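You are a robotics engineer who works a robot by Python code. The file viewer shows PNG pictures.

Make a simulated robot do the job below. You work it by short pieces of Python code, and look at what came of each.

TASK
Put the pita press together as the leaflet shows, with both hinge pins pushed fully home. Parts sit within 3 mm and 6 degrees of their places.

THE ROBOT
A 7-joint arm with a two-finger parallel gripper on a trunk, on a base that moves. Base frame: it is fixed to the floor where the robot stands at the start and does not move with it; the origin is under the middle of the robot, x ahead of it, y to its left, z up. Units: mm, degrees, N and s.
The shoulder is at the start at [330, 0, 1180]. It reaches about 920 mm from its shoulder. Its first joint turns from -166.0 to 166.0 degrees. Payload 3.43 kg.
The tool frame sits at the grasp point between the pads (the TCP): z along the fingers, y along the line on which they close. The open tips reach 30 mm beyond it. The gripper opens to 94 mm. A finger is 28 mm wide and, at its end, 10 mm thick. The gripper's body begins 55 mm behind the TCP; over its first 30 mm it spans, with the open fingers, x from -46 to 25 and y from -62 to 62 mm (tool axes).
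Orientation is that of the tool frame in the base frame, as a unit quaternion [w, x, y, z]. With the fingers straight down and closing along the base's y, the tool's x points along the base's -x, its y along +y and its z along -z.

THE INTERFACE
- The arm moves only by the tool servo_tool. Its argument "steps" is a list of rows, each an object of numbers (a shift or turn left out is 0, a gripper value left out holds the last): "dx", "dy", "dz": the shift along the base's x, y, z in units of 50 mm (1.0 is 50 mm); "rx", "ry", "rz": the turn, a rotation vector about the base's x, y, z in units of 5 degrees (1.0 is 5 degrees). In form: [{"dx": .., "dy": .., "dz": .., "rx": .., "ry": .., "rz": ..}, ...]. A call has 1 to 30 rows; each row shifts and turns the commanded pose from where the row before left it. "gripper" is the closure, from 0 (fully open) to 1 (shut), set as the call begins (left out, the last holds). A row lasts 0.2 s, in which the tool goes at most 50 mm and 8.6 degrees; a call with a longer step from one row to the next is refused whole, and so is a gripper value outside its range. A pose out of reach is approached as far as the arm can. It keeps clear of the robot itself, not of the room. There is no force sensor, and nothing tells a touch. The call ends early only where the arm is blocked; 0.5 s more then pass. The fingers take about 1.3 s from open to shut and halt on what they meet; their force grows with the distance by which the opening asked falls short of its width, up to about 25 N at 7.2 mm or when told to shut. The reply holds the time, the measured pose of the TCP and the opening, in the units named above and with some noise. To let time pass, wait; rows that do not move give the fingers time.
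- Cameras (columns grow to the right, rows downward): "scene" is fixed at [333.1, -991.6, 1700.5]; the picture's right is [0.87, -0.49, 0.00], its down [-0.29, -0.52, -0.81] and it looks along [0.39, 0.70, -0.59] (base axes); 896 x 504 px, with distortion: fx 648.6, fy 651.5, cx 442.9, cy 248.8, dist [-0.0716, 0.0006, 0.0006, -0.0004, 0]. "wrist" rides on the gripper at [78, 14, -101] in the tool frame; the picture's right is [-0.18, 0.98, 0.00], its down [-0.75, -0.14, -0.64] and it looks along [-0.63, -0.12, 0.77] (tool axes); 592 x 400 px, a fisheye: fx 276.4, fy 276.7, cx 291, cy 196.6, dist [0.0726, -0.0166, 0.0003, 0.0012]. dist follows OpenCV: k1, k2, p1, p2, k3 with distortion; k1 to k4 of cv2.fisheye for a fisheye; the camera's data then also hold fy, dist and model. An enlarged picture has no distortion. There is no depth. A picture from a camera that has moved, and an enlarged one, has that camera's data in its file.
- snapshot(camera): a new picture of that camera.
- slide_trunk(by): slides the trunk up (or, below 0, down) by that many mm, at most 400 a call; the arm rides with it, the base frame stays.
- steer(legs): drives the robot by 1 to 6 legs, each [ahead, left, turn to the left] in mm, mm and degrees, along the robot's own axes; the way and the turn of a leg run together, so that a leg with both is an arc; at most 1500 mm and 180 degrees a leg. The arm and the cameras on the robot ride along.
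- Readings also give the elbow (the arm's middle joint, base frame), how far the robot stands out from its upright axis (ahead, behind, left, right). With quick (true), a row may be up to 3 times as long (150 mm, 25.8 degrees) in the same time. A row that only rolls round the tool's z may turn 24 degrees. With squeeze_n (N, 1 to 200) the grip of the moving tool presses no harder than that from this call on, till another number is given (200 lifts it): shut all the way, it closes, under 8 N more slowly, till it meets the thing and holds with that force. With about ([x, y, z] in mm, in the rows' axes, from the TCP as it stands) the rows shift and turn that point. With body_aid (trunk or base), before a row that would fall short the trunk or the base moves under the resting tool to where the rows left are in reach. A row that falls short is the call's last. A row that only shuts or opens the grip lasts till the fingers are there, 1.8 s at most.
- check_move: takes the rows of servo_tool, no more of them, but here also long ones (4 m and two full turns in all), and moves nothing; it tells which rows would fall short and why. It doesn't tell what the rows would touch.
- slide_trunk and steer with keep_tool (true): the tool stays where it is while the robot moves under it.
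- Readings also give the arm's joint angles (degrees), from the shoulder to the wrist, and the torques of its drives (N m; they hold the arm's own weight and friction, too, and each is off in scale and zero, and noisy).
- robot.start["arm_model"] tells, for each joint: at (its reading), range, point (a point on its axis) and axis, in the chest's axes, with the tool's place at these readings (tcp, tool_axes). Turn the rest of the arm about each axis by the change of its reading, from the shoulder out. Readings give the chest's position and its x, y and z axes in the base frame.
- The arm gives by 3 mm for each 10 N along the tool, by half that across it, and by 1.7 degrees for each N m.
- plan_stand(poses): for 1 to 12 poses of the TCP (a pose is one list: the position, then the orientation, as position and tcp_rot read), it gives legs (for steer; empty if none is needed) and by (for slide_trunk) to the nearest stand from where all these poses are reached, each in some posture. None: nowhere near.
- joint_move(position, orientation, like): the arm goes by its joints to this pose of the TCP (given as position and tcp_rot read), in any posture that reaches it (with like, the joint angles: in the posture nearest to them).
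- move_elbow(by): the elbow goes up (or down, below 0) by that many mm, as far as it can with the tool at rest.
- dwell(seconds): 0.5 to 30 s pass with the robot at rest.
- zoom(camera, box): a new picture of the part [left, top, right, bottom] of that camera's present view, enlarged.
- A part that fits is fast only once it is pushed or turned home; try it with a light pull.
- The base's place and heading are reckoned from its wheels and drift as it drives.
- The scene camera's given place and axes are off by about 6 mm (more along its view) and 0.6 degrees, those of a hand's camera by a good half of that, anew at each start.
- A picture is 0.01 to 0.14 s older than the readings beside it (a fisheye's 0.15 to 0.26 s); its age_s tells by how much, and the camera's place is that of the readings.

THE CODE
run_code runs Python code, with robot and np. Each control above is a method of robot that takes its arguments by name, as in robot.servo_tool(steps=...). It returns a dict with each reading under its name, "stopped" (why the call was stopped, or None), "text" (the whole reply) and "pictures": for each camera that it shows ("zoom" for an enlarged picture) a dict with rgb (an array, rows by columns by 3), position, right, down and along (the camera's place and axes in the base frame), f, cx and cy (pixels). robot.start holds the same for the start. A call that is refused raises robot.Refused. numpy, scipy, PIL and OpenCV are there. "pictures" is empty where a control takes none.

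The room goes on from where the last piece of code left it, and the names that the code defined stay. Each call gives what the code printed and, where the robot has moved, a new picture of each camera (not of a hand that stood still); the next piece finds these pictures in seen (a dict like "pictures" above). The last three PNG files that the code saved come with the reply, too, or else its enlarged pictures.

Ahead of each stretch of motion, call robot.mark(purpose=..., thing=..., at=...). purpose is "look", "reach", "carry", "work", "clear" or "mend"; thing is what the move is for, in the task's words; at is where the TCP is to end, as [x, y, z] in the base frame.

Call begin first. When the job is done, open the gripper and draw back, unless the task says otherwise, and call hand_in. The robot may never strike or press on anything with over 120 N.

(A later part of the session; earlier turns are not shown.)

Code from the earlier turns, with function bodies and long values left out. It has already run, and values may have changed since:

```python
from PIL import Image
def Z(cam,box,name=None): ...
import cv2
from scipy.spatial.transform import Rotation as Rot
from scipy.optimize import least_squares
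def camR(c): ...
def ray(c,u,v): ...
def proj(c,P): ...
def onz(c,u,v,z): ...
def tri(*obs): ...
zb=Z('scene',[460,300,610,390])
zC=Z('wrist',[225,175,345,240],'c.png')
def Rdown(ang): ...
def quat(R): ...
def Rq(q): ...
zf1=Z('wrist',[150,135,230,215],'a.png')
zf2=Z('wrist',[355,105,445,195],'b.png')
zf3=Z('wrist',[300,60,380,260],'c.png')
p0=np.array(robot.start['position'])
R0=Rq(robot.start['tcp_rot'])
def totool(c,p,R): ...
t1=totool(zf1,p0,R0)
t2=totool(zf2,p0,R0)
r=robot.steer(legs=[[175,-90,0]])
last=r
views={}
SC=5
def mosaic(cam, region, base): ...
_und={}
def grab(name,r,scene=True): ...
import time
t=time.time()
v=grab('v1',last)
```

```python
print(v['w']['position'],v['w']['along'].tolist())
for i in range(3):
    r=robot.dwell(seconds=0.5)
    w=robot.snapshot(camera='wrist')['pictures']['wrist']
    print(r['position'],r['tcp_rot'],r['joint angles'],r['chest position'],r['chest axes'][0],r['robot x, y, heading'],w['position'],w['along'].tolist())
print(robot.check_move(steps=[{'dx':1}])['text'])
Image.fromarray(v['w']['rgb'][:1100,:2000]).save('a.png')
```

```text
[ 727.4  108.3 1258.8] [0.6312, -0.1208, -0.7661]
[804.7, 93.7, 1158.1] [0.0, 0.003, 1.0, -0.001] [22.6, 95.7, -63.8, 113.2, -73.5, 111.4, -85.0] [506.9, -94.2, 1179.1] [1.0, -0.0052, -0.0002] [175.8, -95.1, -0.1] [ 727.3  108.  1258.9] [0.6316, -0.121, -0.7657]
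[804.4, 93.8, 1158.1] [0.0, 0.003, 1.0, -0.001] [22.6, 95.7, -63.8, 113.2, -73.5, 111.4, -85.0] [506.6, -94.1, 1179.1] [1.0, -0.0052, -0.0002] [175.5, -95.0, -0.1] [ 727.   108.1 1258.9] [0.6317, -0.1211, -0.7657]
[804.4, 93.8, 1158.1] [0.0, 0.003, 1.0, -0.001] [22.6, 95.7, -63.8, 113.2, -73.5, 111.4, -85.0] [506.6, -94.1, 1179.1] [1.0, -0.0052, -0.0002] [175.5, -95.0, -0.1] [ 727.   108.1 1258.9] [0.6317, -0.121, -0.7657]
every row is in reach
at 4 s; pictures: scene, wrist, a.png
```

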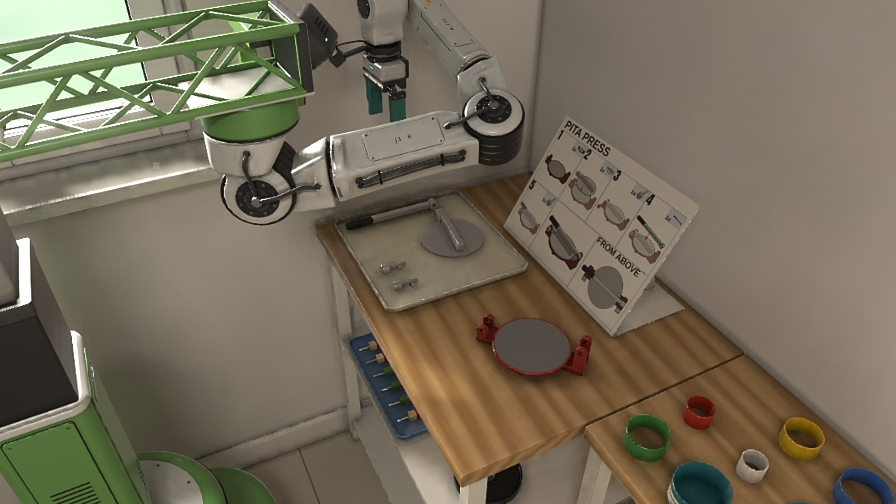

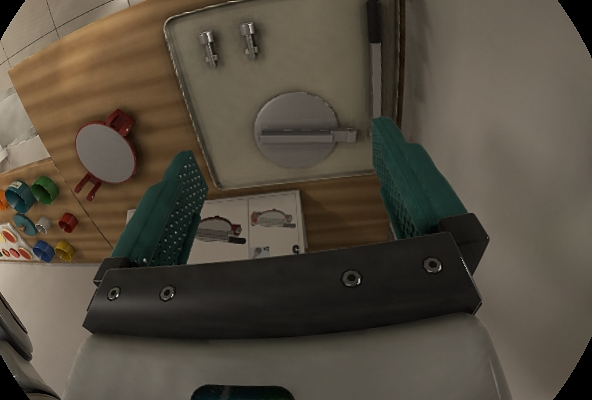

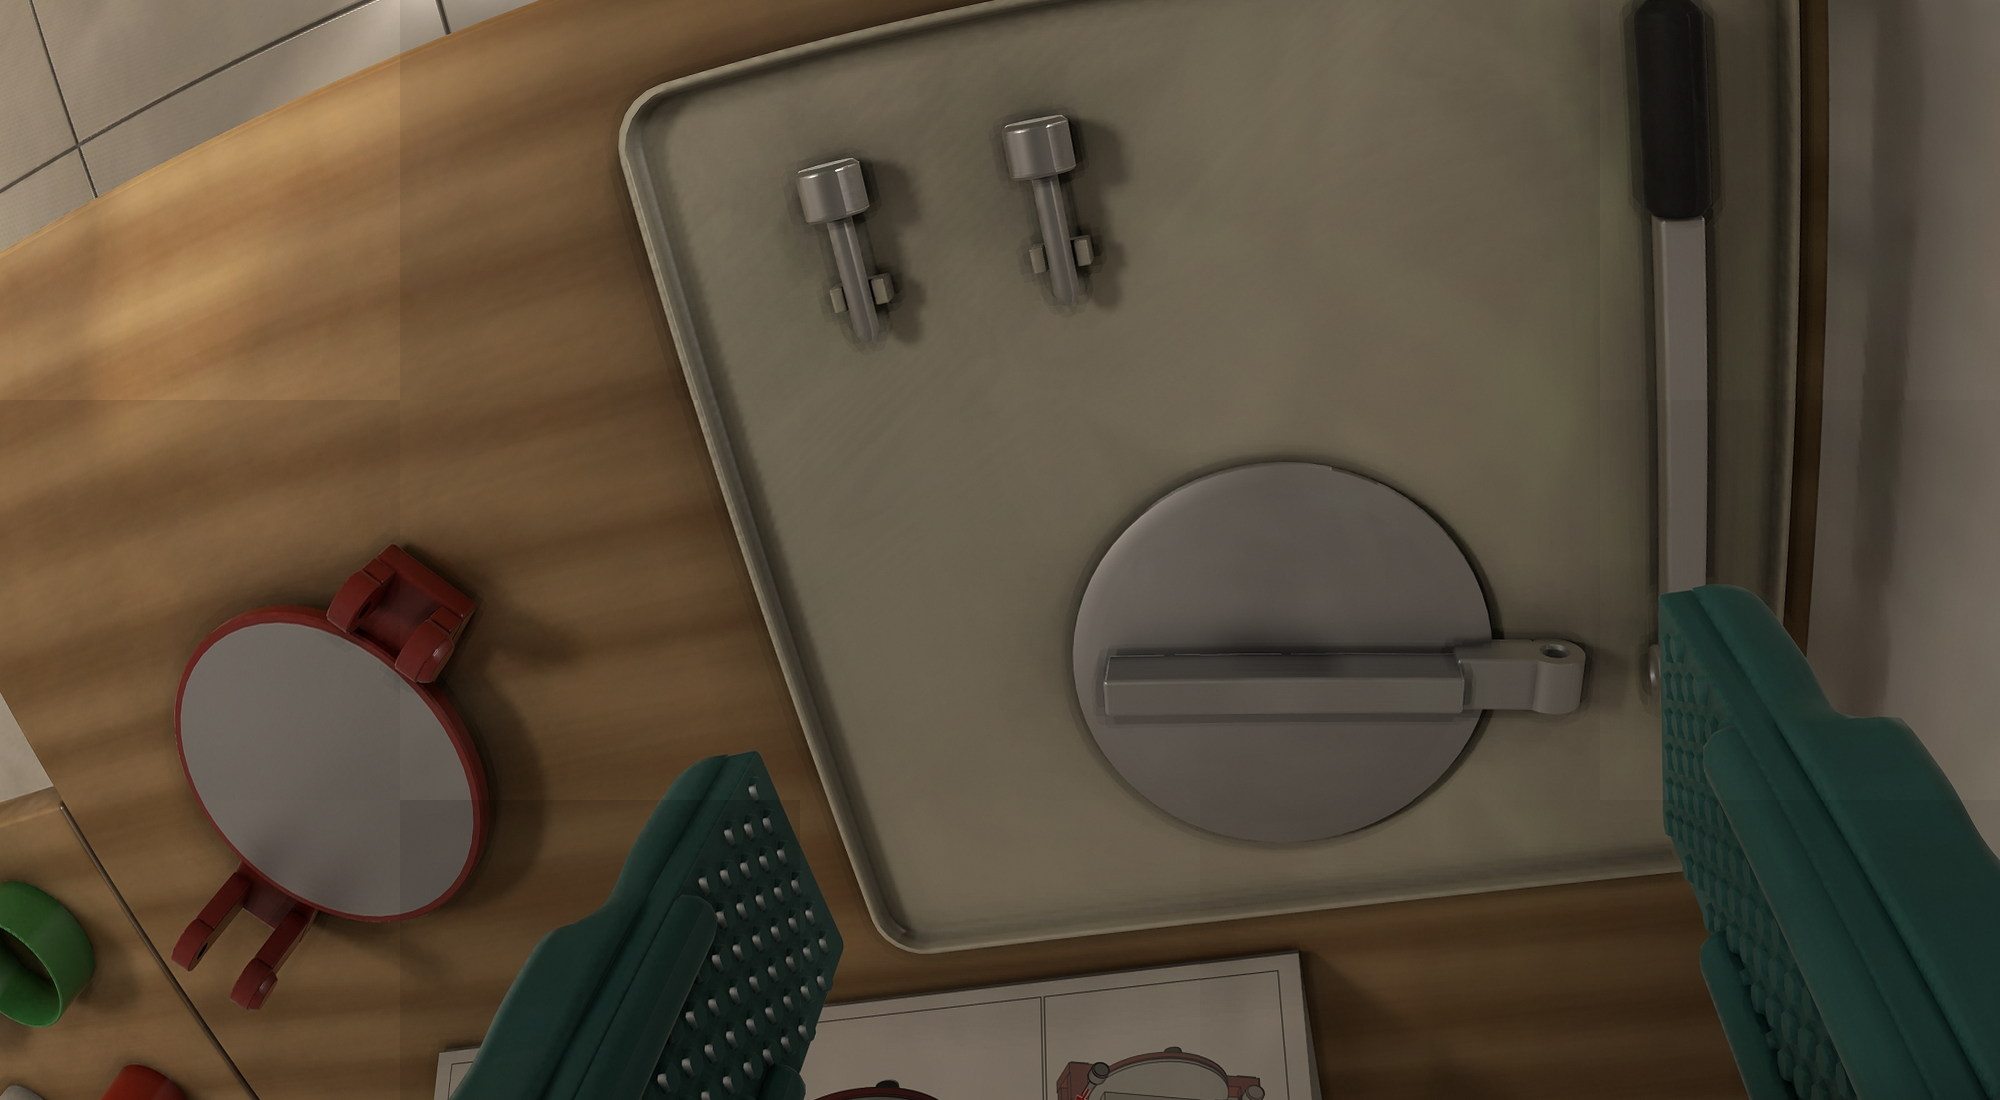

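```python
last=r
w=v['w'];s=v['s']
print('rib top far end',*tri((w,1105,698),(s,629,319)))
print('rib top hub end',*tri((w,1463,692),(s,543,177)))
print('hole',*tri((w,1554,652),(s,503,168)))
print('hole',*tri((w,1554,652),(zC,426,307)))
print('rib end',*tri((w,1105,698),(zC,70,350)))
print(onz(w,1105,698,848),onz(w,1463,692,848))
def path(way,step=40,rstep=7.5,ease=True,n=None,rad=40):
    """way: list of (p,R) starting with the present commanded pose; rounded corners"""
    P=[np.array(a,float) for a,_ in way];Rs=[b for _,b in way]
    L=[max(np.linalg.norm(P[i+1]-P[i])/step,np.degrees(Rot.from_matrix(Rs[i+1]@Rs[i].T).magnitude())/rstep,1e-3) for i in range(len(P)-1)]
    cum=np.r_[0,np.cumsum(L)];T=cum[-1]
    from scipy.spatial.transform import Slerp
    sl=Slerp(cum,Rot.from_matrix(Rs))
    if n is None: n=int(np.ceil(T+(2 if ease and T>1.5 else 0)))
    n=max(n,1)
    wts=np.ones(n)
    if ease and n>=5: wts[[0,-1]]=0.33;wts[[1,-2]]=0.72
    elif ease and n>=3: wts[[0,-1]]=0.6
    ss=np.cumsum(wts)/wts.sum()*T
    def pos(x):
        p=np.array([np.interp(x,cum,[q[k] for q in P]) for k in range(3)])
        for i in range(1,len(P)-1):
            h=min(rad/step,L[i-1]/2,L[i]/2)
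            if abs(x-cum[i])<h:
                a=P[i]+(P[i-1]-P[i])*h/L[i-1];b=P[i]+(P[i+1]-P[i])*h/L[i];u=(x-cum[i]+h)/(2*h)
                p=(1-u)**2*a+2*u*(1-u)*P[i]+u*u*b
        return p
    rows=[];pp,Rp=P[0],Rs[0]
    for x in ss:
        x=min(x,T);p=pos(x);R=sl(x).as_matrix();d=(p-pp)/50;rv=np.degrees(Rot.from_matrix(R@Rp.T).as_rotvec())/5
        rows.append(dict(zip(['dx','dy','dz','rx','ry','rz'],[round(float(a),5) for a in np.r_[d,rv]])));pp,Rp=p,R
    return rows
# camera (as reported) in the tool frame
wl=robot.snapshot(camera='wrist')['pictures']['wrist']
tc=totool(wl,np.array(last['position']),Rq(last['tcp_rot']));print(tc['position'],camR(tc).round(4).tolist())
rows=path([(last['position'],Rq(last['tcp_rot'])),([935,85,945],Rdown(82))])
print(len(rows),robot.check_move(steps=rows)['text'])
```

```text
rib top far end [937.23  17.09 849.92] [3.579033619135472, 3.5790336191356404]
rib top hub end [958.07 135.13 850.34] [4.6159557436766, 4.61595574367667]
hole [954.59 168.52 837.73] [4.439088996594589, 4.439088996594677]
hole [959.86 171.54 818.08] [0.20127782164129446, 0.20127782164146854]
rib end [939.9   14.51 836.26] [0.46432781187693856, 0.46432781187692806]
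[934.22  17.51 848.  ] [954.13 135.75 848.  ]
[  77.48   13.63 -100.83] [[-0.1817, 0.9833, -0.0015], [-0.7531, -0.1401, -0.6429], [-0.6324, -0.1157, 0.7659]]
16 every row is in reach
at 4 s; pictures: scene, wrist
```

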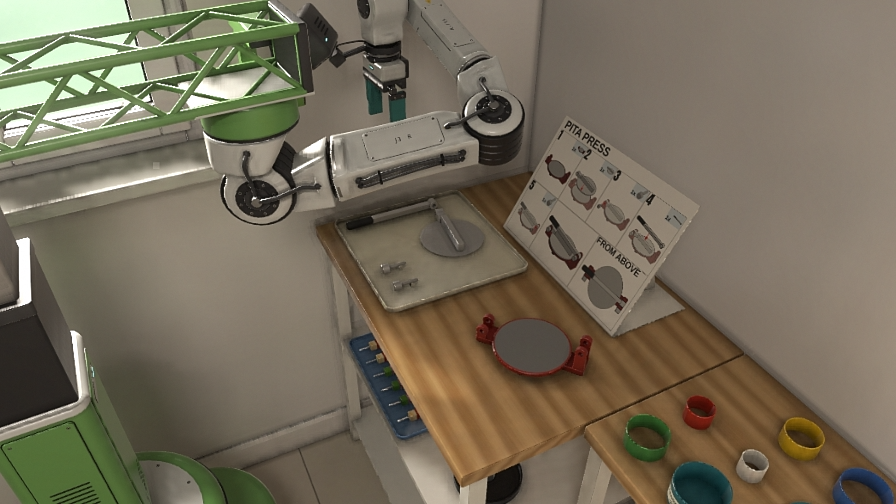

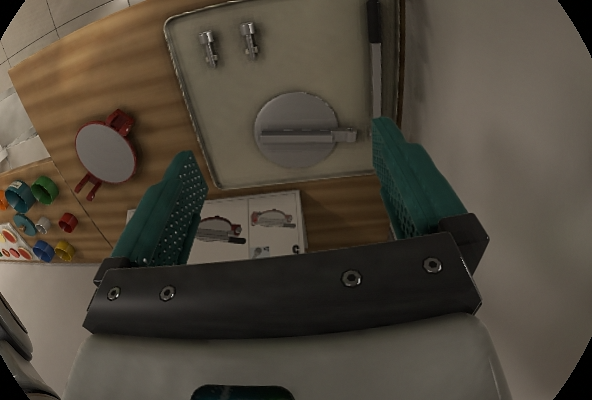

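```python
cmd=[np.array(last['position']),Rq(last['tcp_rot'])]
def err(r,p,R):
    return (np.array(r['position'])-p).round(2).tolist(),np.degrees(Rot.from_matrix(Rq(r['tcp_rot'])@R.T).as_rotvec()).round(2).tolist()
def go(way,gripper=None,squeeze=None,**kw):
    global last,cmd
    rows=path([tuple(cmd)]+way,**kw); a={}
    if gripper is not None:a['gripper']=gripper
    if squeeze is not None:a['squeeze_n']=squeeze
    assert len(rows)<=30,len(rows)
    r=robot.servo_tool(steps=rows,**a); last=r; cmd=[np.array(way[-1][0],float),way[-1][1]]
    print('t',r['t'],'rows',len(rows),'stopped',r['stopped'],'pos',r['position'],'err',err(r,*cmd),'w',r['width'],'\n q',r['joint angles'],'tau',r['joint torques'],'elbow',r['elbow'],'chest',r['chest position'])
    return r
robot.mark(purpose='reach',thing='top plate',at=[947,100,940])
r=go([([947,100,940],Rdown(80.4))],gripper=0.45)
print(r['text'])
v=grab('v2',last)
Image.fromarray(v['w']['rgb'][:1400,300:2300]).save('a.png')
```

```text
t 7.1 rows 16 stopped None pos [948.5, 99.9, 940.8] err ([1.5, -0.1, 0.8], [-0.09, -0.07, -0.06]) w 51.5 
 q [24.5, 92.2, -97.7, 94.5, -88.5, 82.1, -11.0] tau [0.08, 17.86, 11.73, -0.9, 0.97, -0.3, 0.34] elbow [856.4, -215.5, 1189.6] chest [506.6, -94.1, 1179.3]
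t: 7.1
position: [948.5, 99.9, 940.8]
tcp_rot: [0.001, 0.764, 0.645, 0.0]
width: 51.5
joint angles: [24.5, 92.2, -97.7, 94.5, -88.5, 82.1, -11.0]
joint torques: [0.08, 17.86, 11.73, -0.9, 0.97, -0.3, 0.34]
elbow: [856.4, -215.5, 1189.6]
joints allow a turn about the tool's z of: [180.0, -160.0]
trunk travel left (down, up): [-375.0, 235.0]
robot x, y, heading: [175.5, -95.0, -0.1]
stands out: [878.0, 450.0, 340.0, 340.0]
chest position: [506.6, -94.1, 1179.3]
chest axes: [[1.0, -0.0052, -0.0002], [0.0052, 1.0, 0.0], [0.0002, 0.0, 1.0]]
at 7 s; pictures: scene, wrist, a.png
```

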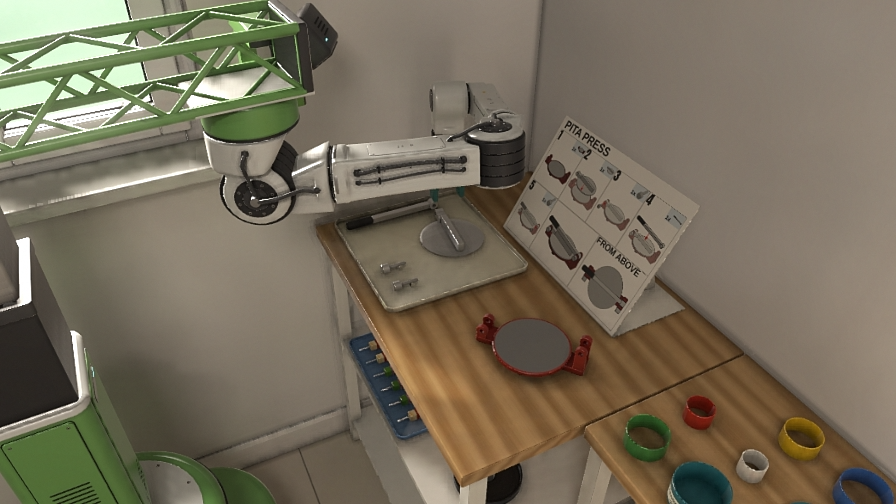

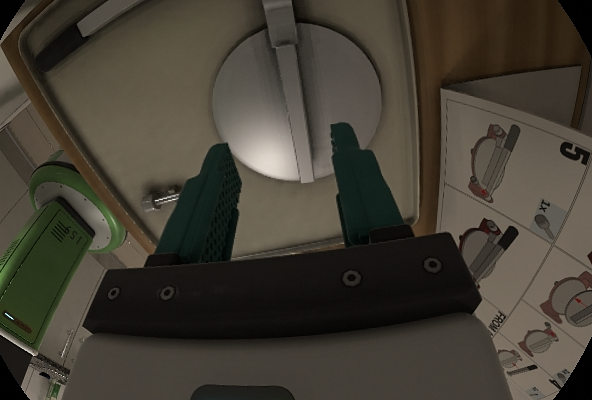

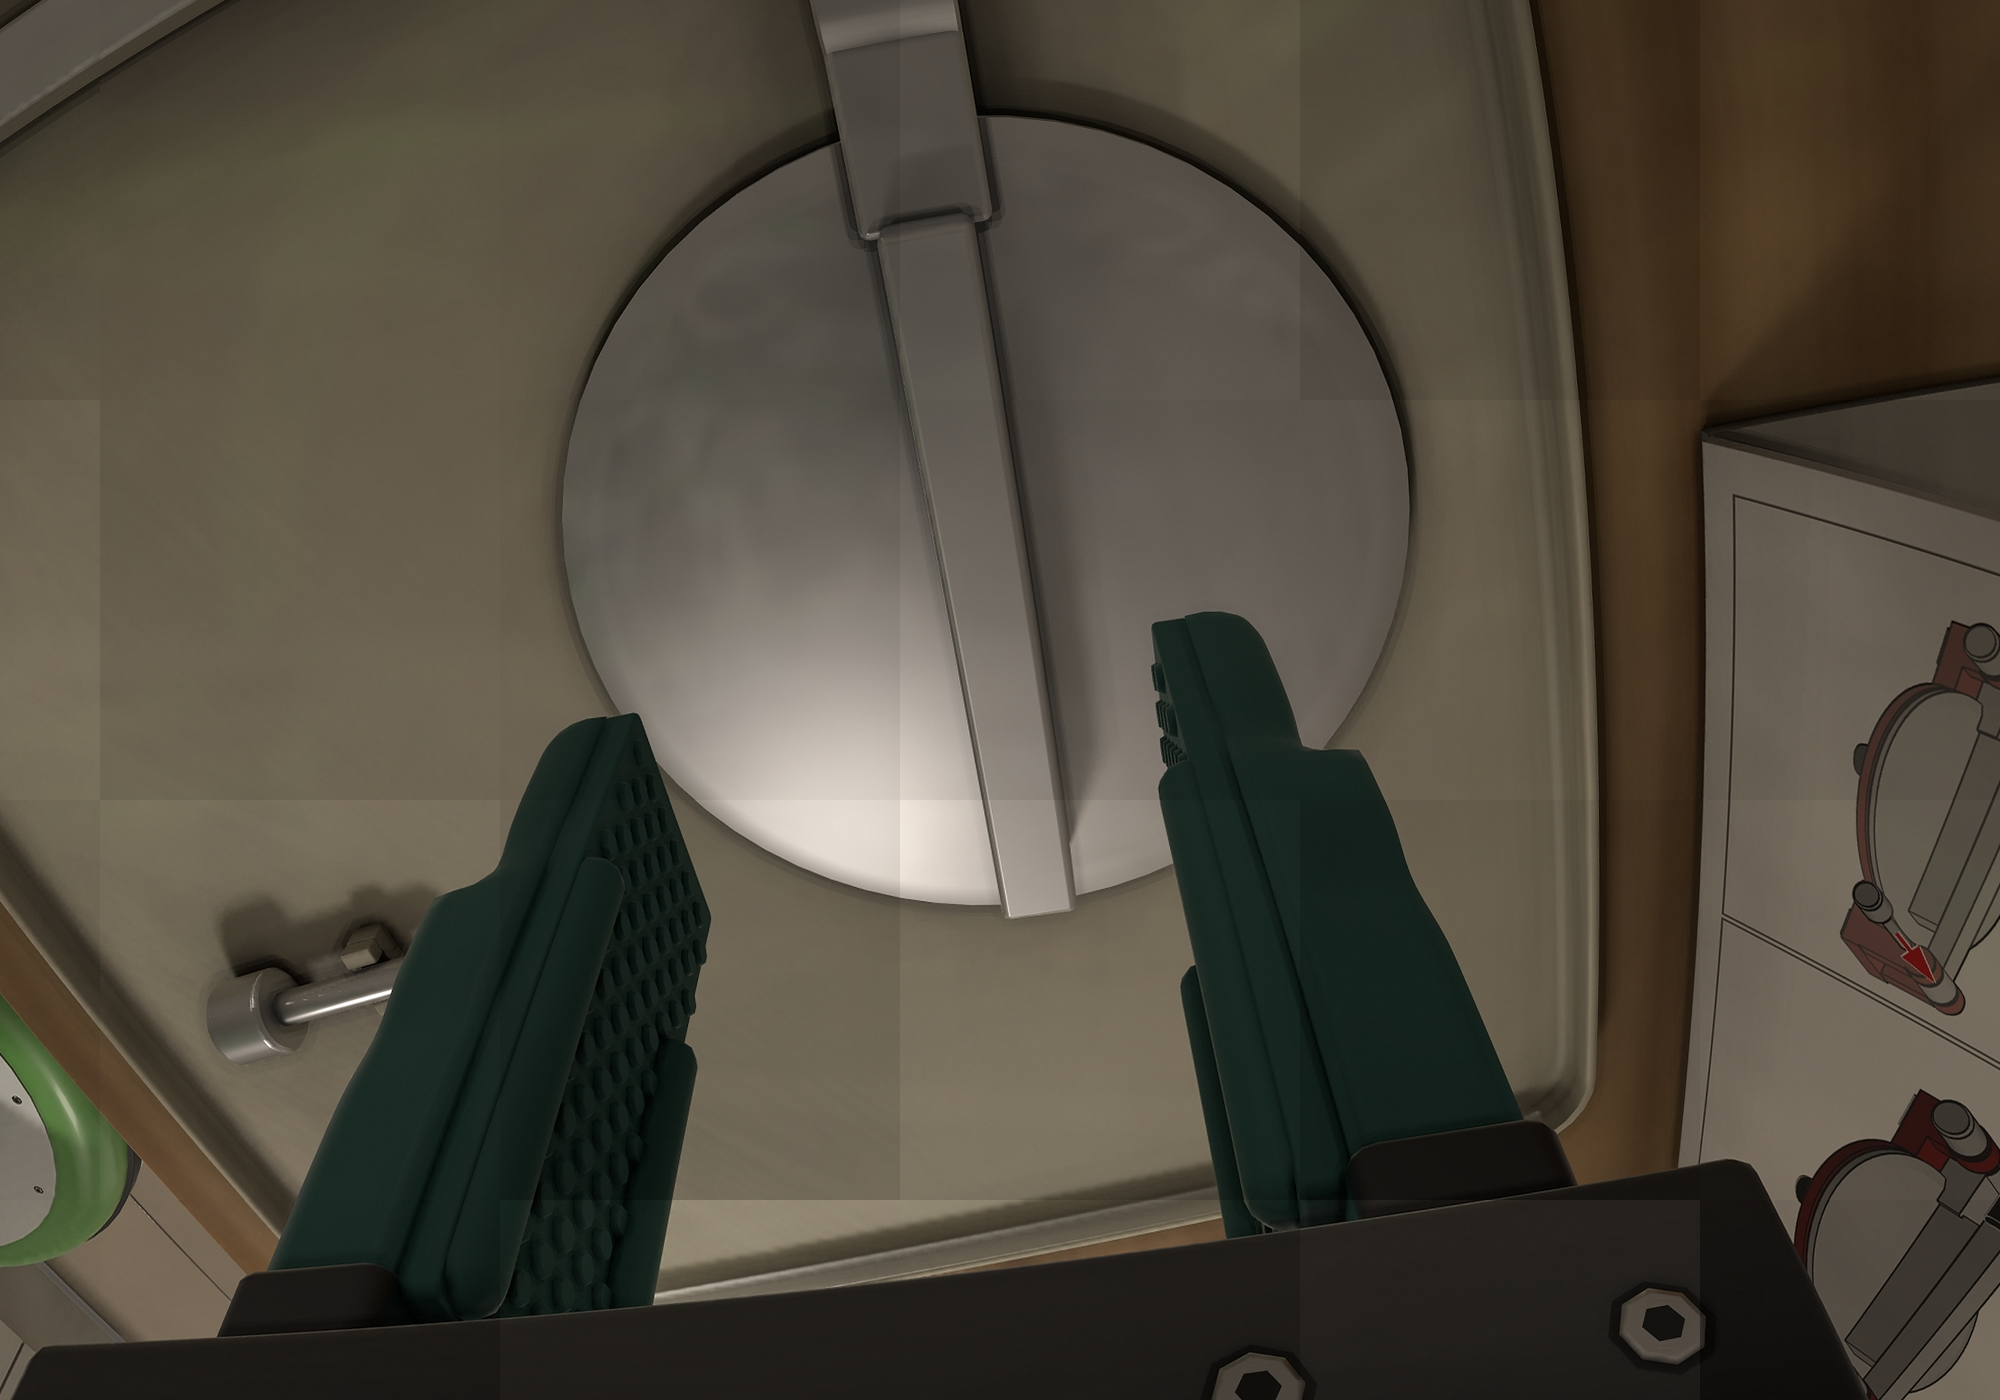

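```python
from PIL import ImageDraw
def crops(items,name,half=40,k=4,cols=4,gain=1.6):
    """items: (cam,u,v,label); cross marks the given point; ticks every 10 px"""
    S=2*half*k;rowsn=(len(items)+cols-1)//cols
    im=Image.new('RGB',(S*cols,S*rowsn))
    for i,(c,u,vv,lab) in enumerate(items):
        M=np.array([[k,0,S/2-k*u],[0,k,S/2-k*vv]],float)
        t=cv2.warpAffine(c['rgb'],M,(S,S),flags=cv2.INTER_CUBIC)
        t=Image.fromarray(np.clip(255*(t/255.*gain)**0.8,0,255).astype(np.uint8));d=ImageDraw.Draw(t)
        for j in range(-half//10*10,half+1,10):
            for jj in range(-half//10*10,half+1,10):
                d.point((S/2+j*k,S/2+jj*k),fill=(255,255,0))
        for a,b in((-12,-4),(4,12)):
            d.line((S/2+a,S/2,S/2+b,S/2),fill=(255,0,255));d.line((S/2,S/2+a,S/2,S/2+b),fill=(255,0,255))
        d.text((3,3),f'{lab} {u:.0f},{vv:.0f}',fill=(0,255,255));d.rectangle((0,0,S-1,S-1),outline=(255,255,255))
        im.paste(t,(i%cols*S,i//cols*S))
    im.save(name)
w1=views['v1']['w'];w2=views['v2']['w'];s1=views['v1']['s']
crops([(w1,757,751,'Ln'),(w1,844,946,'Lf'),(w1,1659,597,'Rn'),(w1,1663,836,'Rf'),(w2,938,713,'Ln'),(w2,1011,917,'Lf'),(w2,1452,624,'Rn'),(w2,1340,912,'ribend'),
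(w1,1105,698,'ribend'),(w1,1463,692,'ribhub'),(w2,1180,232,'ribhubL'),(w2,1272,215,'ribhubR')],'a.png')
```

```text
at 7 s; pictures: a.png
```

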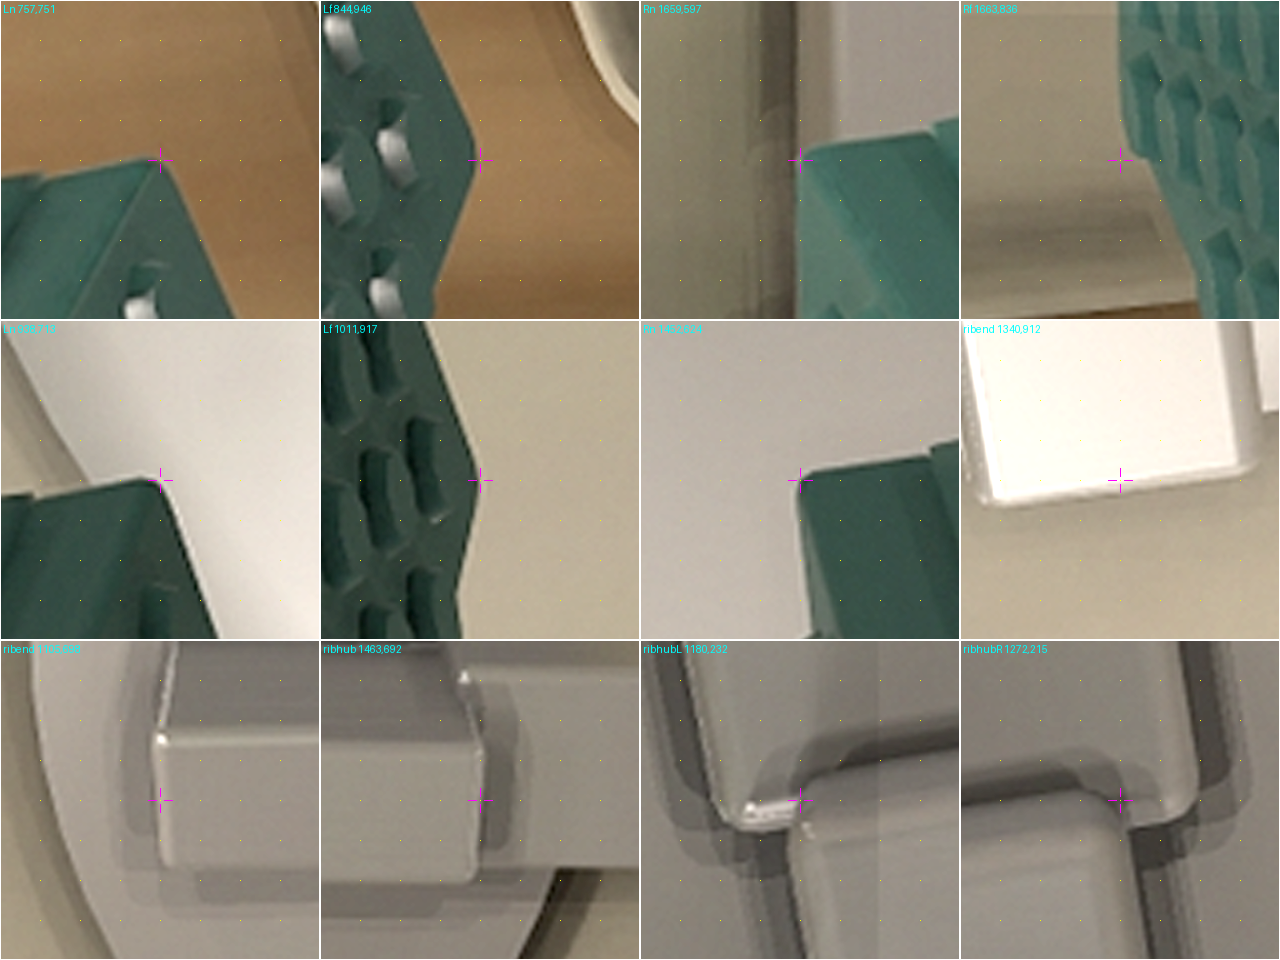

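```python
from scipy.ndimage import map_coordinates,gaussian_filter
TC_t=tc['position'].copy();TC_R=camR(tc).T.copy()   # reported camera in tool (columns right,down,along)
U,_,Vt=np.linalg.svd(TC_R);TC_R=U@Vt
def toolpose(c):
    Rc=camR(c).T;U,_,Vt=np.linalg.svd(Rc);Rc=U@Vt;R=Rc@TC_R.T;return np.array(c['position'])-R@TC_t,R
for n in views: 
    p,R=toolpose(views[n]['w']);print(n,p-views[n]['p'],np.degrees(Rot.from_matrix(R@views[n]['R'].T).as_rotvec()))
def rv(a): return Rot.from_rotvec(np.radians(a)).as_matrix()
def Rz(a): return rv([0,0,a])
def G(P,*ks): return np.array([P[k] for k in ks])
def setcam(c,pos,Rc):
    d=dict(c);d['position']=pos;d['right'],d['down'],d['along']=Rc.T;return d
def handcam(P,c):  # corrected camera in tool frame
    return setcam(c,TC_t+G(P,'hx','hy','hz'),rv(G(P,'ha','hb','hc'))@TC_R)
def vpose(P,c):
    if '_tp' not in c: c['_tp']=toolpose(c)
    p,R=c['_tp'];n=c.get('vn')
    if n and n+'x' in P: return p+G(P,n+'x',n+'y',n+'z'),rv(G(P,n+'a',n+'b',n+'c'))@R
    return p,R
def cam(P,c):
    if c.get('kind')=='scene' or abs(c['position'][1]+991.6)<1:
        return setcam(c,c['position']+G(P,'sx','sy','sz'),rv(G(P,'sa','sb','sc'))@camR(c).T)
    p,R=vpose(P,c);return setcam(c,p+R@(TC_t+G(P,'hx','hy','hz')),R@rv(G(P,'ha','hb','hc'))@TC_R)
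P={};PR={}
def par(k,v,s): P[k]=float(v);PR[k]=(float(v),s)
for k in('hx','hy','hz'):par(k,0,3)
for k in('ha','hb','hc'):par(k,0,.35)
for k in('sx','sy','sz'):par(k,0,8)
for k in('sa','sb','sc'):par(k,0,.6)
def regview(n):
    views[n]['w']['vn']=n
    for k in 'xyz':par(n+k,0,.15)
    for k in 'abc':par(n+k,0,.03)
regview('v1');regview('v2')
par('fz',30,.3);par('fw',13.5,1);par('fg',1,1)
par('px',944,20);par('py',76,20);par('pz',826,20);par('pa',80.4,5);par('pr',72,10);par('pt',4,1.5)
par('ribh',22,5);par('ribw',7,2);par('r0',-60,10);par('r1',60,10);par('ph',95,10);par('phz',11,5);par('phw',9.5,2)
par('bx',900,20);par('by',-308,20);par('bz',836,20);par('ba',125,5);par('br',69,10)
def plate(P,X,n='p'): return np.atleast_2d(X)@Rz(P[n+'a']).T+G(P,n+'x',n+'y',n+'z')
def base(P,X): return plate(P,X,'b')
def circ(r,a0,a1,n,z=0):
    a=np.radians(np.linspace(a0,a1,n));return np.c_[r*np.cos(a),r*np.sin(a),np.full(n,z)]
def seg(a,b,n): return np.linspace(np.array(a,float),np.array(b,float),n)
PTS=[];EDG=[]
def pt(c,f,u,v,s=1.5,tool=False): PTS.append((c,f,np.array([u,v],float),s,tool))
def fing(sx,sy,w): return lambda P:[[sx*P['fw'],sy*(w/2+P['fg']),P['fz']]]
pt(w1,fing(1,-1,93.8),757,749,1.5,True);pt(w1,fing(-1,-1,93.8),844,945,2,True);pt(w1,fing(1,1,93.8),1658,595,1.5,True)
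pt(w2,fing(1,-1,51.5),938,711,1.5,True);pt(w2,fing(-1,-1,51.5),1011,917,2,True);pt(w2,fing(1,1,51.5),1451,622,1.5,True)
rib=lambda k,sy:(lambda P:plate(P,[P[k],sy*P['ribw'],P['ribh']]))
pt(w1,rib('r0',0),1104,698);pt(w1,rib('r1',0),1463,698);pt(w2,rib('r0',0),1340,915);pt(w2,rib('r1',0),1225,221,4);pt(s1,rib('r0',0),629,319,2);pt(s1,rib('r1',0),543,176,2)
hole=lambda P:plate(P,[P['ph'],P['phw'],P['phz']])
pt(w1,hole,1554,652,2);pt(s1,hole,503,168,3)
# rough base points
pt(w1,lambda P:base(P,[0,0,0]),330,775,15);pt(s1,lambda P:base(P,[0,0,0]),985,822,15)
def resid(P,pts,edg):
    out=[];cc={}
    def C(c,tool):
        k=(id(c),tool)
        if k not in cc: cc[k]=handcam(P,c) if tool else cam(P,c)
        return cc[k]
    for c,f,uv,s,tool in pts: out.append((proj(C(c,tool),f(P))[0]-uv)/s)
    for e in edg:
        if 'm' in e and e['ok'].any(): out.append((((proj(C(e['c'],e['tool']),e['f'](P))-e['m'])*e['n']).sum(1)/e['s'])[e['ok']])
    return np.concatenate(out)
def solve(free=None,pts=None,edg=None,show=True):
    pts=PTS if pts is None else pts;edg=EDG if edg is None else edg
    ks=list(P) if free is None else list(free)
    def f(x):
        Q=dict(P);Q.update(zip(ks,x));r=resid(Q,pts,edg);r=np.sign(r)*np.sqrt(2*2.25*(np.sqrt(1+r*r/2.25)-1))
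        return np.r_[r,[(Q[k]-PR[k][0])/PR[k][1] for k in ks]]
    r=least_squares(f,[P[k] for k in ks],method='lm' if True else 'trf');P.update(zip(ks,map(float,r.x)))
    sd=np.sqrt(np.diag(np.linalg.inv(r.jac.T@r.jac)))
    if show: print('rms',np.sqrt(np.mean(r.fun**2)).round(2),' '.join(f'{k}={P[k]:.2f}({s:.2f})' for k,s in zip(ks,sd) if not(k[0]=='v' and k[1].isdigit())))
def edge(c,f,s=1.5,tool=False,pol=0,ch=None,name=''):
    e=dict(c=c,f=f,s=s,tool=tool,pol=pol,ch=ch,name=name);return e
def snap(e,rng=8,thr=1.2):
    c=e['c'];uv=proj(handcam(P,c) if e['tool'] else cam(P,c),e['f'](P))
    t=np.gradient(uv,axis=0);t/=np.linalg.norm(t,axis=1)[:,None]+1e-9;n=np.c_[t[:,1],-t[:,0]]
    if '_g' not in c: c['_g']=gaussian_filter(c['rgb'].astype(np.float32),(0.8,0.8,0))
    o=np.arange(-rng-1,rng+1.01,.5);pr=0
    for dt in(-2,0,2):
        q=uv[:,None]+n[:,None]*o[None,:,None]+dt*t[:,None]
        pr=pr+np.stack([map_coordinates(c['_g'][...,k],[q[...,1],q[...,0]],order=1,mode='nearest') for k in range(3)],-1)/3
    g=(pr[:,4:]-pr[:,:-4])/2;oo=o[2:-2]
    if e['ch']=='red': g=g[...,0]-g[...,1];g=np.abs(g) if e['pol']==0 else g*e['pol']
    elif e['ch']=='blue': g=g[...,2]-g[...,1];g=np.abs(g)*3 if e['pol']==0 else 3*g*e['pol']
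    else: g=np.sqrt((g**2).mean(-1)) if e['pol']==0 else g.mean(-1)*e['pol']
    g=g*(1-0.3*(oo/rng)**2)
    i=np.clip(g.argmax(1),1,len(oo)-2);I=np.arange(len(i));a,b,d=g[I,i-1],g[I,i],g[I,i+1]
    off=oo[i]+0.5*np.clip(0.5*(a-d)/(a-2*b+d-1e-9),-1,1)
    Hh,Ww=c['rgb'].shape[:2]
    e['m']=uv+n*off[:,None];e['n']=n;e['ok']=(b>thr)&(np.abs(off)<rng-0.6)&(uv[:,0]>5)&(uv[:,1]>5)&(uv[:,0]<Ww-5)&(uv[:,1]<Hh-5)
def overlay(c,box,name=None,edg=None,extra=(),k=None,gain=1.5):
    x0,y0,x1,y1=box;k=k or 1000/max(x1-x0,y1-y0)
    t=cv2.warpAffine(c['rgb'],np.array([[k,0,-k*x0],[0,k,-k*y0]],float),(int((x1-x0)*k),int((y1-y0)*k)),flags=cv2.INTER_CUBIC)
    t=np.clip(255*(t/255.*gain)**0.8,0,255).astype(np.uint8)
    T=lambda q:np.round((q-[x0,y0])*k*16).astype(np.int32)
    for e in (EDG if edg is None else edg):
        if e['c'] is not c: continue
        uv=proj(handcam(P,c) if e['tool'] else cam(P,c),e['f'](P));cv2.polylines(t,[T(uv)],False,(0,255,0),1,cv2.LINE_AA,4)
        if 'm' in e:
            for q in e['m'][e['ok']]: cv2.circle(t,tuple(map(int,T(q))),24,(255,0,255),-1,cv2.LINE_AA,4)
    for X in extra:
        uv=proj(cam(P,c),X)
        if len(uv)==1: cv2.circle(t,tuple(map(int,T(uv[0]))),40,(0,255,255),1,cv2.LINE_AA,4)
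        else: cv2.polylines(t,[T(uv)],False,(0,255,255),1,cv2.LINE_AA,4)
    if name: Image.fromarray(t).save(name)
    return t
solve()
def hcat(ims,name):
    h=max(i.shape[0] for i in ims);Image.fromarray(np.hstack([np.pad(i,((0,h-i.shape[0]),(0,4),(0,0))) for i in ims])).save(name)
ex=lambda:[plate(P,circ(P['pr'],0,360,90)),base(P,circ(P['br'],0,360,90))]
hcat([overlay(w1,(100,400,1650,1050),extra=ex(),k=.6),overlay(w2,(800,0,1800,1000),extra=ex(),k=.6)],'a.png');overlay(s1,(350,100,1350,1050),'b.png',extra=ex());
```

```text
v1 [-0.07  0.03 -0.05] [ 0.01 -0.08  0.  ]
v2 [-0.05  0.55 -1.15] [ 0.21  0.15 -0.07]
rms 0.36 hx=-1.51(0.82) hy=3.51(0.34) hz=3.99(0.82) ha=-0.38(0.12) hb=-0.05(0.23) hc=-0.14(0.11) sx=-0.96(7.02) sy=-2.10(6.99) sz=-1.94(7.37) sa=-0.29(0.30) sb=0.20(0.43) sc=0.08(0.32) fz=29.95(0.30) fw=13.82(0.15) fg=1.15(0.24) px=952.89(1.13) py=81.99(5.49) pz=809.43(4.26) pa=79.27(0.25) pr=72.00(10.00) pt=4.00(1.50) ribh=23.69(3.63) ribw=7.00(2.00) r0=-61.25(5.59) r1=62.19(5.57) ph=95.95(5.60) phz=8.27(3.65) phw=10.38(1.12) bx=906.43(5.09) by=-305.87(5.49) bz=820.23(6.35) ba=125.00(5.00) br=69.00(10.00)
at 7 s; pictures: a.png, b.png
```

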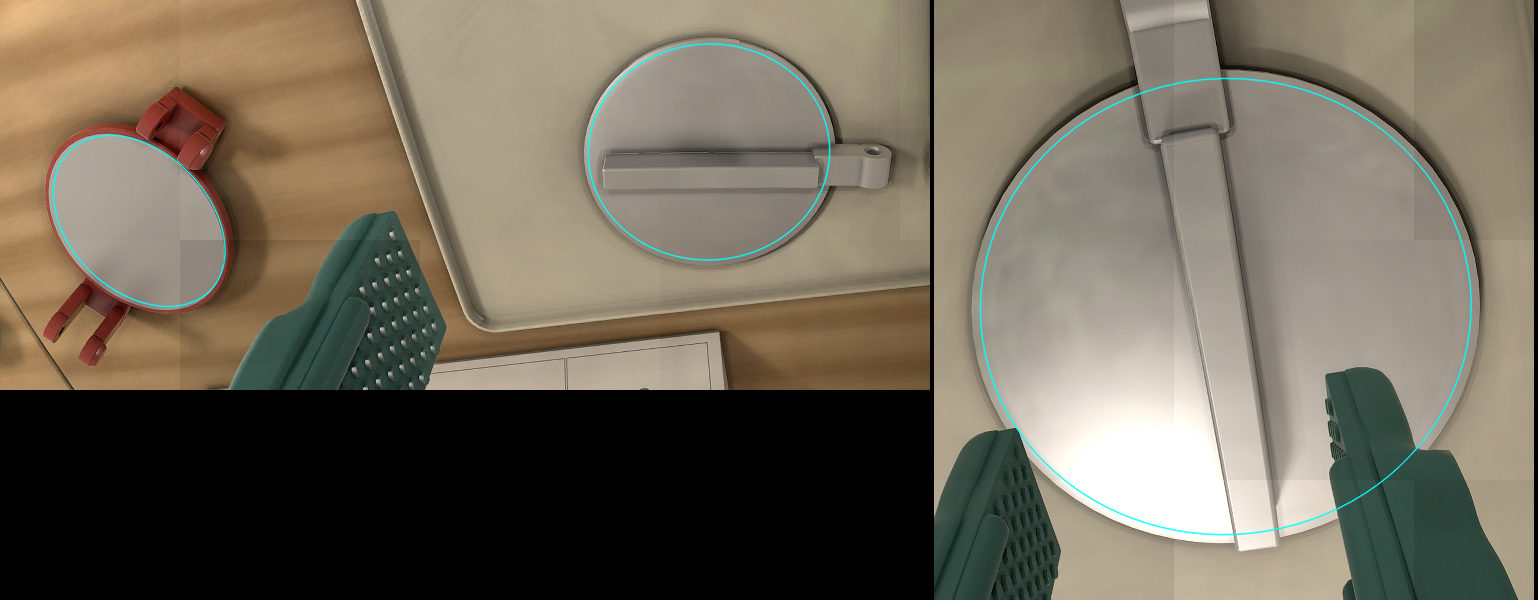

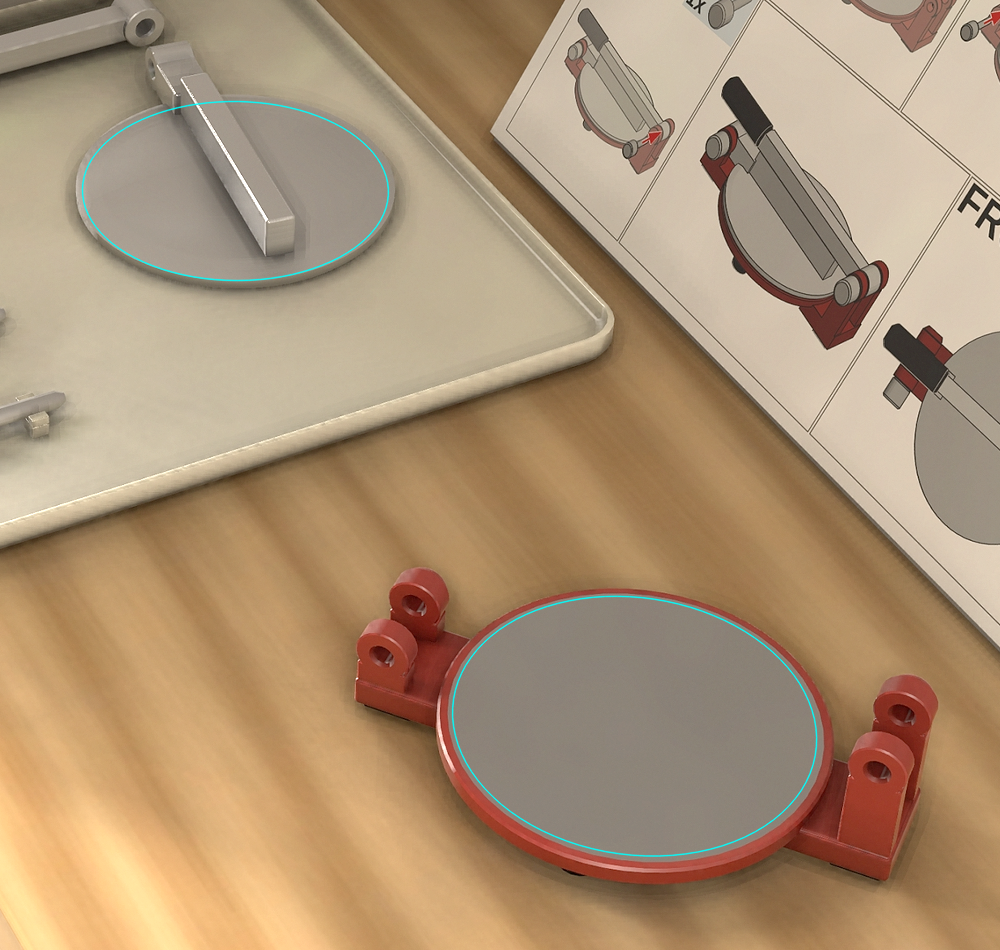

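```python
P['pr']=74.7;P['br']=71.5
disc=lambda a,b,n,bot=False:(lambda P:plate(P,circ(P['pr'],a,b,n,-P['pt'] if bot else 0)))
EDG.clear()
EDG+=[edge(w2,disc(14,108,30),name='d2'),edge(w2,disc(135,168,10)),edge(w2,disc(192,205,6)),edge(w2,disc(245,346,30)),
      edge(w1,disc(200,335,30)),edge(w1,disc(30,150,30,True)),
      edge(s1,disc(-100,-25,20)),edge(s1,disc(25,55,8)),edge(s1,disc(100,215,20,True))]
gd=lambda a,b,n:(lambda P:base(P,circ(P['br'],a,b,n)))
EDG+=[edge(w1,gd(30,330,50),ch='red'),edge(s1,gd(0,355,60),ch='red')]
for it in range(3):
    for e in EDG:snap(e,rng=[10,6,4][it])
    solve(show=it==2)
hcat([overlay(w1,(1000,400,1650,900),k=1.1),overlay(w2,(800,0,1800,1000),k=.8)],'a.png');hcat([overlay(s1,(400,130,800,420),k=2),overlay(w1,(150,520,520,1020),k=1.4)],'b.png')
```

```text
rms 0.39 hx=-2.14(0.57) hy=3.94(0.19) hz=3.49(0.71) ha=-0.25(0.06) hb=0.26(0.08) hc=-0.06(0.10) sx=-4.77(2.87) sy=-3.67(4.11) sz=-7.27(3.71) sa=-0.40(0.13) sb=-0.20(0.15) sc=0.28(0.13) fz=29.95(0.30) fw=13.80(0.14) fg=1.22(0.22) px=952.33(0.23) py=81.42(0.28) pz=807.82(0.84) pa=79.28(0.22) pr=75.23(0.22) pt=2.53(0.70) ribh=22.30(0.54) ribw=7.00(2.00) r0=-62.07(0.39) r1=62.37(0.44) ph=95.84(0.94) phz=6.95(1.82) phw=10.60(1.01) bx=904.40(0.84) by=-310.08(0.86) bz=820.59(0.98) ba=125.35(3.56) br=71.11(0.19)
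at 7 s; pictures: a.png, b.png
```

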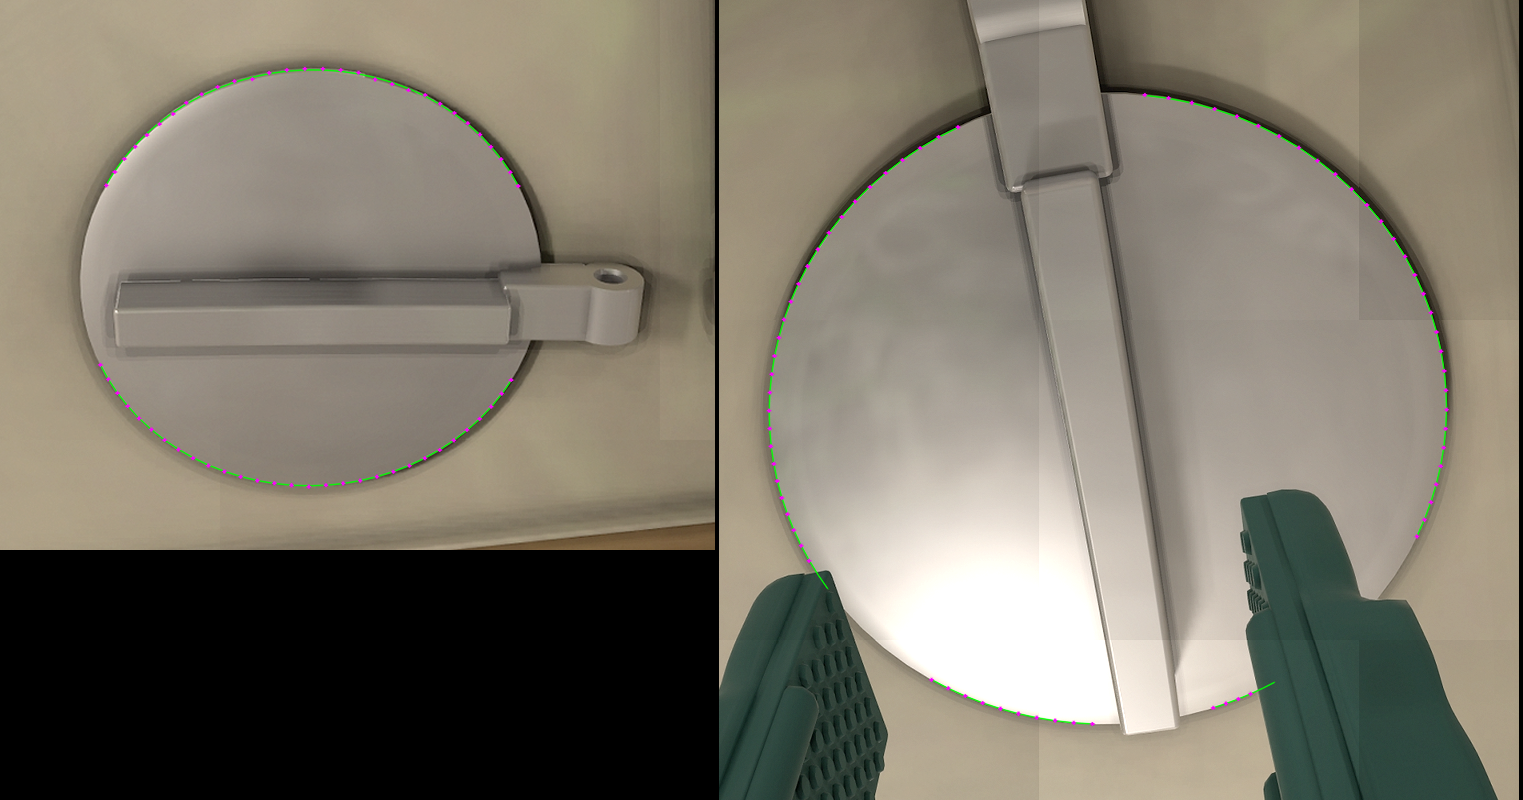

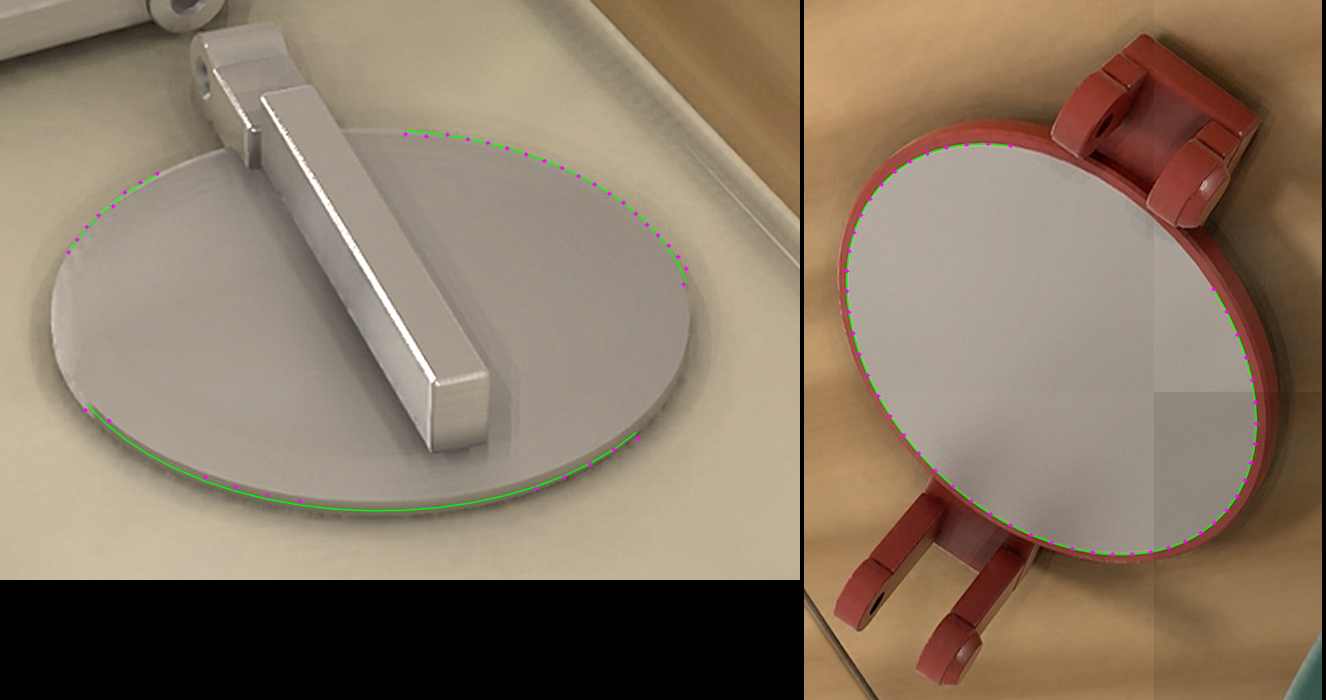

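```python
EDG[5]=edge(w1,disc(30,150,30));EDG[8]=edge(s1,disc(110,215,20),pol=0)
for k,a,b in[('L1',96,5),('L2',96,5),('H1',12,5),('H2',34,5),('yo',20,3),('yi',10.5,2),('lr',10,1),('hr',5,1),('y0',0,.05)]:par(k,a,b)
def lugc(which,y,r,a0,a1,n):
    def f(P):
        a=np.radians(np.linspace(a0,a1,n));x=P['L1'] if which==1 else -P['L2'];z=P['H%d'%which];rr=P[r] if isinstance(r,str) else r
        return base(P,np.c_[x+rr*np.cos(a),np.full(n,y(P)),z+rr*np.sin(a)])
    return f
yo=lambda P:P['yo'];yi=lambda P:P['yi'];myi=lambda P:-P['yi'];myo=lambda P:-P['yo']
for wch,y,u,vv in[(1,yo,146,173),(1,myi,181,117),(2,yo,702,303),(2,myi,729,240)]: pt(zb,lugc(wch,y,0,0,0,1),u,vv,2)
pt(w1,lugc(1,yi,0,0,0,1),150+(1105-804)/1.4,520+130/1.4,2);pt(w1,lugc(2,yi,0,0,0,1),150+(878-804)/1.4,520+603/1.4,2)
for it in range(2):
    for e in EDG:snap(e,rng=4)
    solve(show=it==1)
ex=lambda:[lugc(k,y,'lr',-20,200,30)(P) for k in(1,2) for y in(yo,yi,myi,myo)]+[lugc(k,y,'hr',0,360,30)(P) for k in(1,2) for y in(yo,myi)]
hcat([overlay(zb,(90,60,260,250),extra=ex(),k=4),overlay(zb,(630,180,800,370),extra=ex(),k=4)],'a.png')
hcat([overlay(w1,(310,530,490,700),extra=ex(),k=4),overlay(w1,(160,850,330,1020),extra=ex(),k=4)],'b.png')
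```

```text
rms 0.36 hx=-2.32(0.57) hy=4.05(0.18) hz=3.44(0.70) ha=-0.22(0.06) hb=0.32(0.08) hc=-0.01(0.10) sx=-4.50(2.81) sy=-9.54(3.38) sz=-4.73(3.53) sa=-0.31(0.11) sb=-0.02(0.13) sc=0.27(0.12) fz=29.95(0.30) fw=13.79(0.14) fg=1.22(0.21) px=952.14(0.22) py=81.09(0.27) pz=806.62(0.73) pa=79.26(0.22) pr=75.61(0.15) pt=4.00(1.50) ribh=22.65(0.48) ribw=7.00(2.00) r0=-62.20(0.39) r1=62.52(0.45) ph=96.03(0.94) phz=7.15(1.82) phw=10.35(1.01) bx=904.46(0.77) by=-312.02(0.80) bz=818.87(0.87) ba=125.07(0.29) br=71.39(0.17) L1=95.96(0.53) L2=96.73(0.52) H1=11.75(0.77) H2=35.98(0.78) yo=20.75(0.83) yi=10.35(0.53) lr=10.00(1.00) hr=5.00(1.00) y0=0.00(0.05)
at 7 s; pictures: a.png, b.png
```

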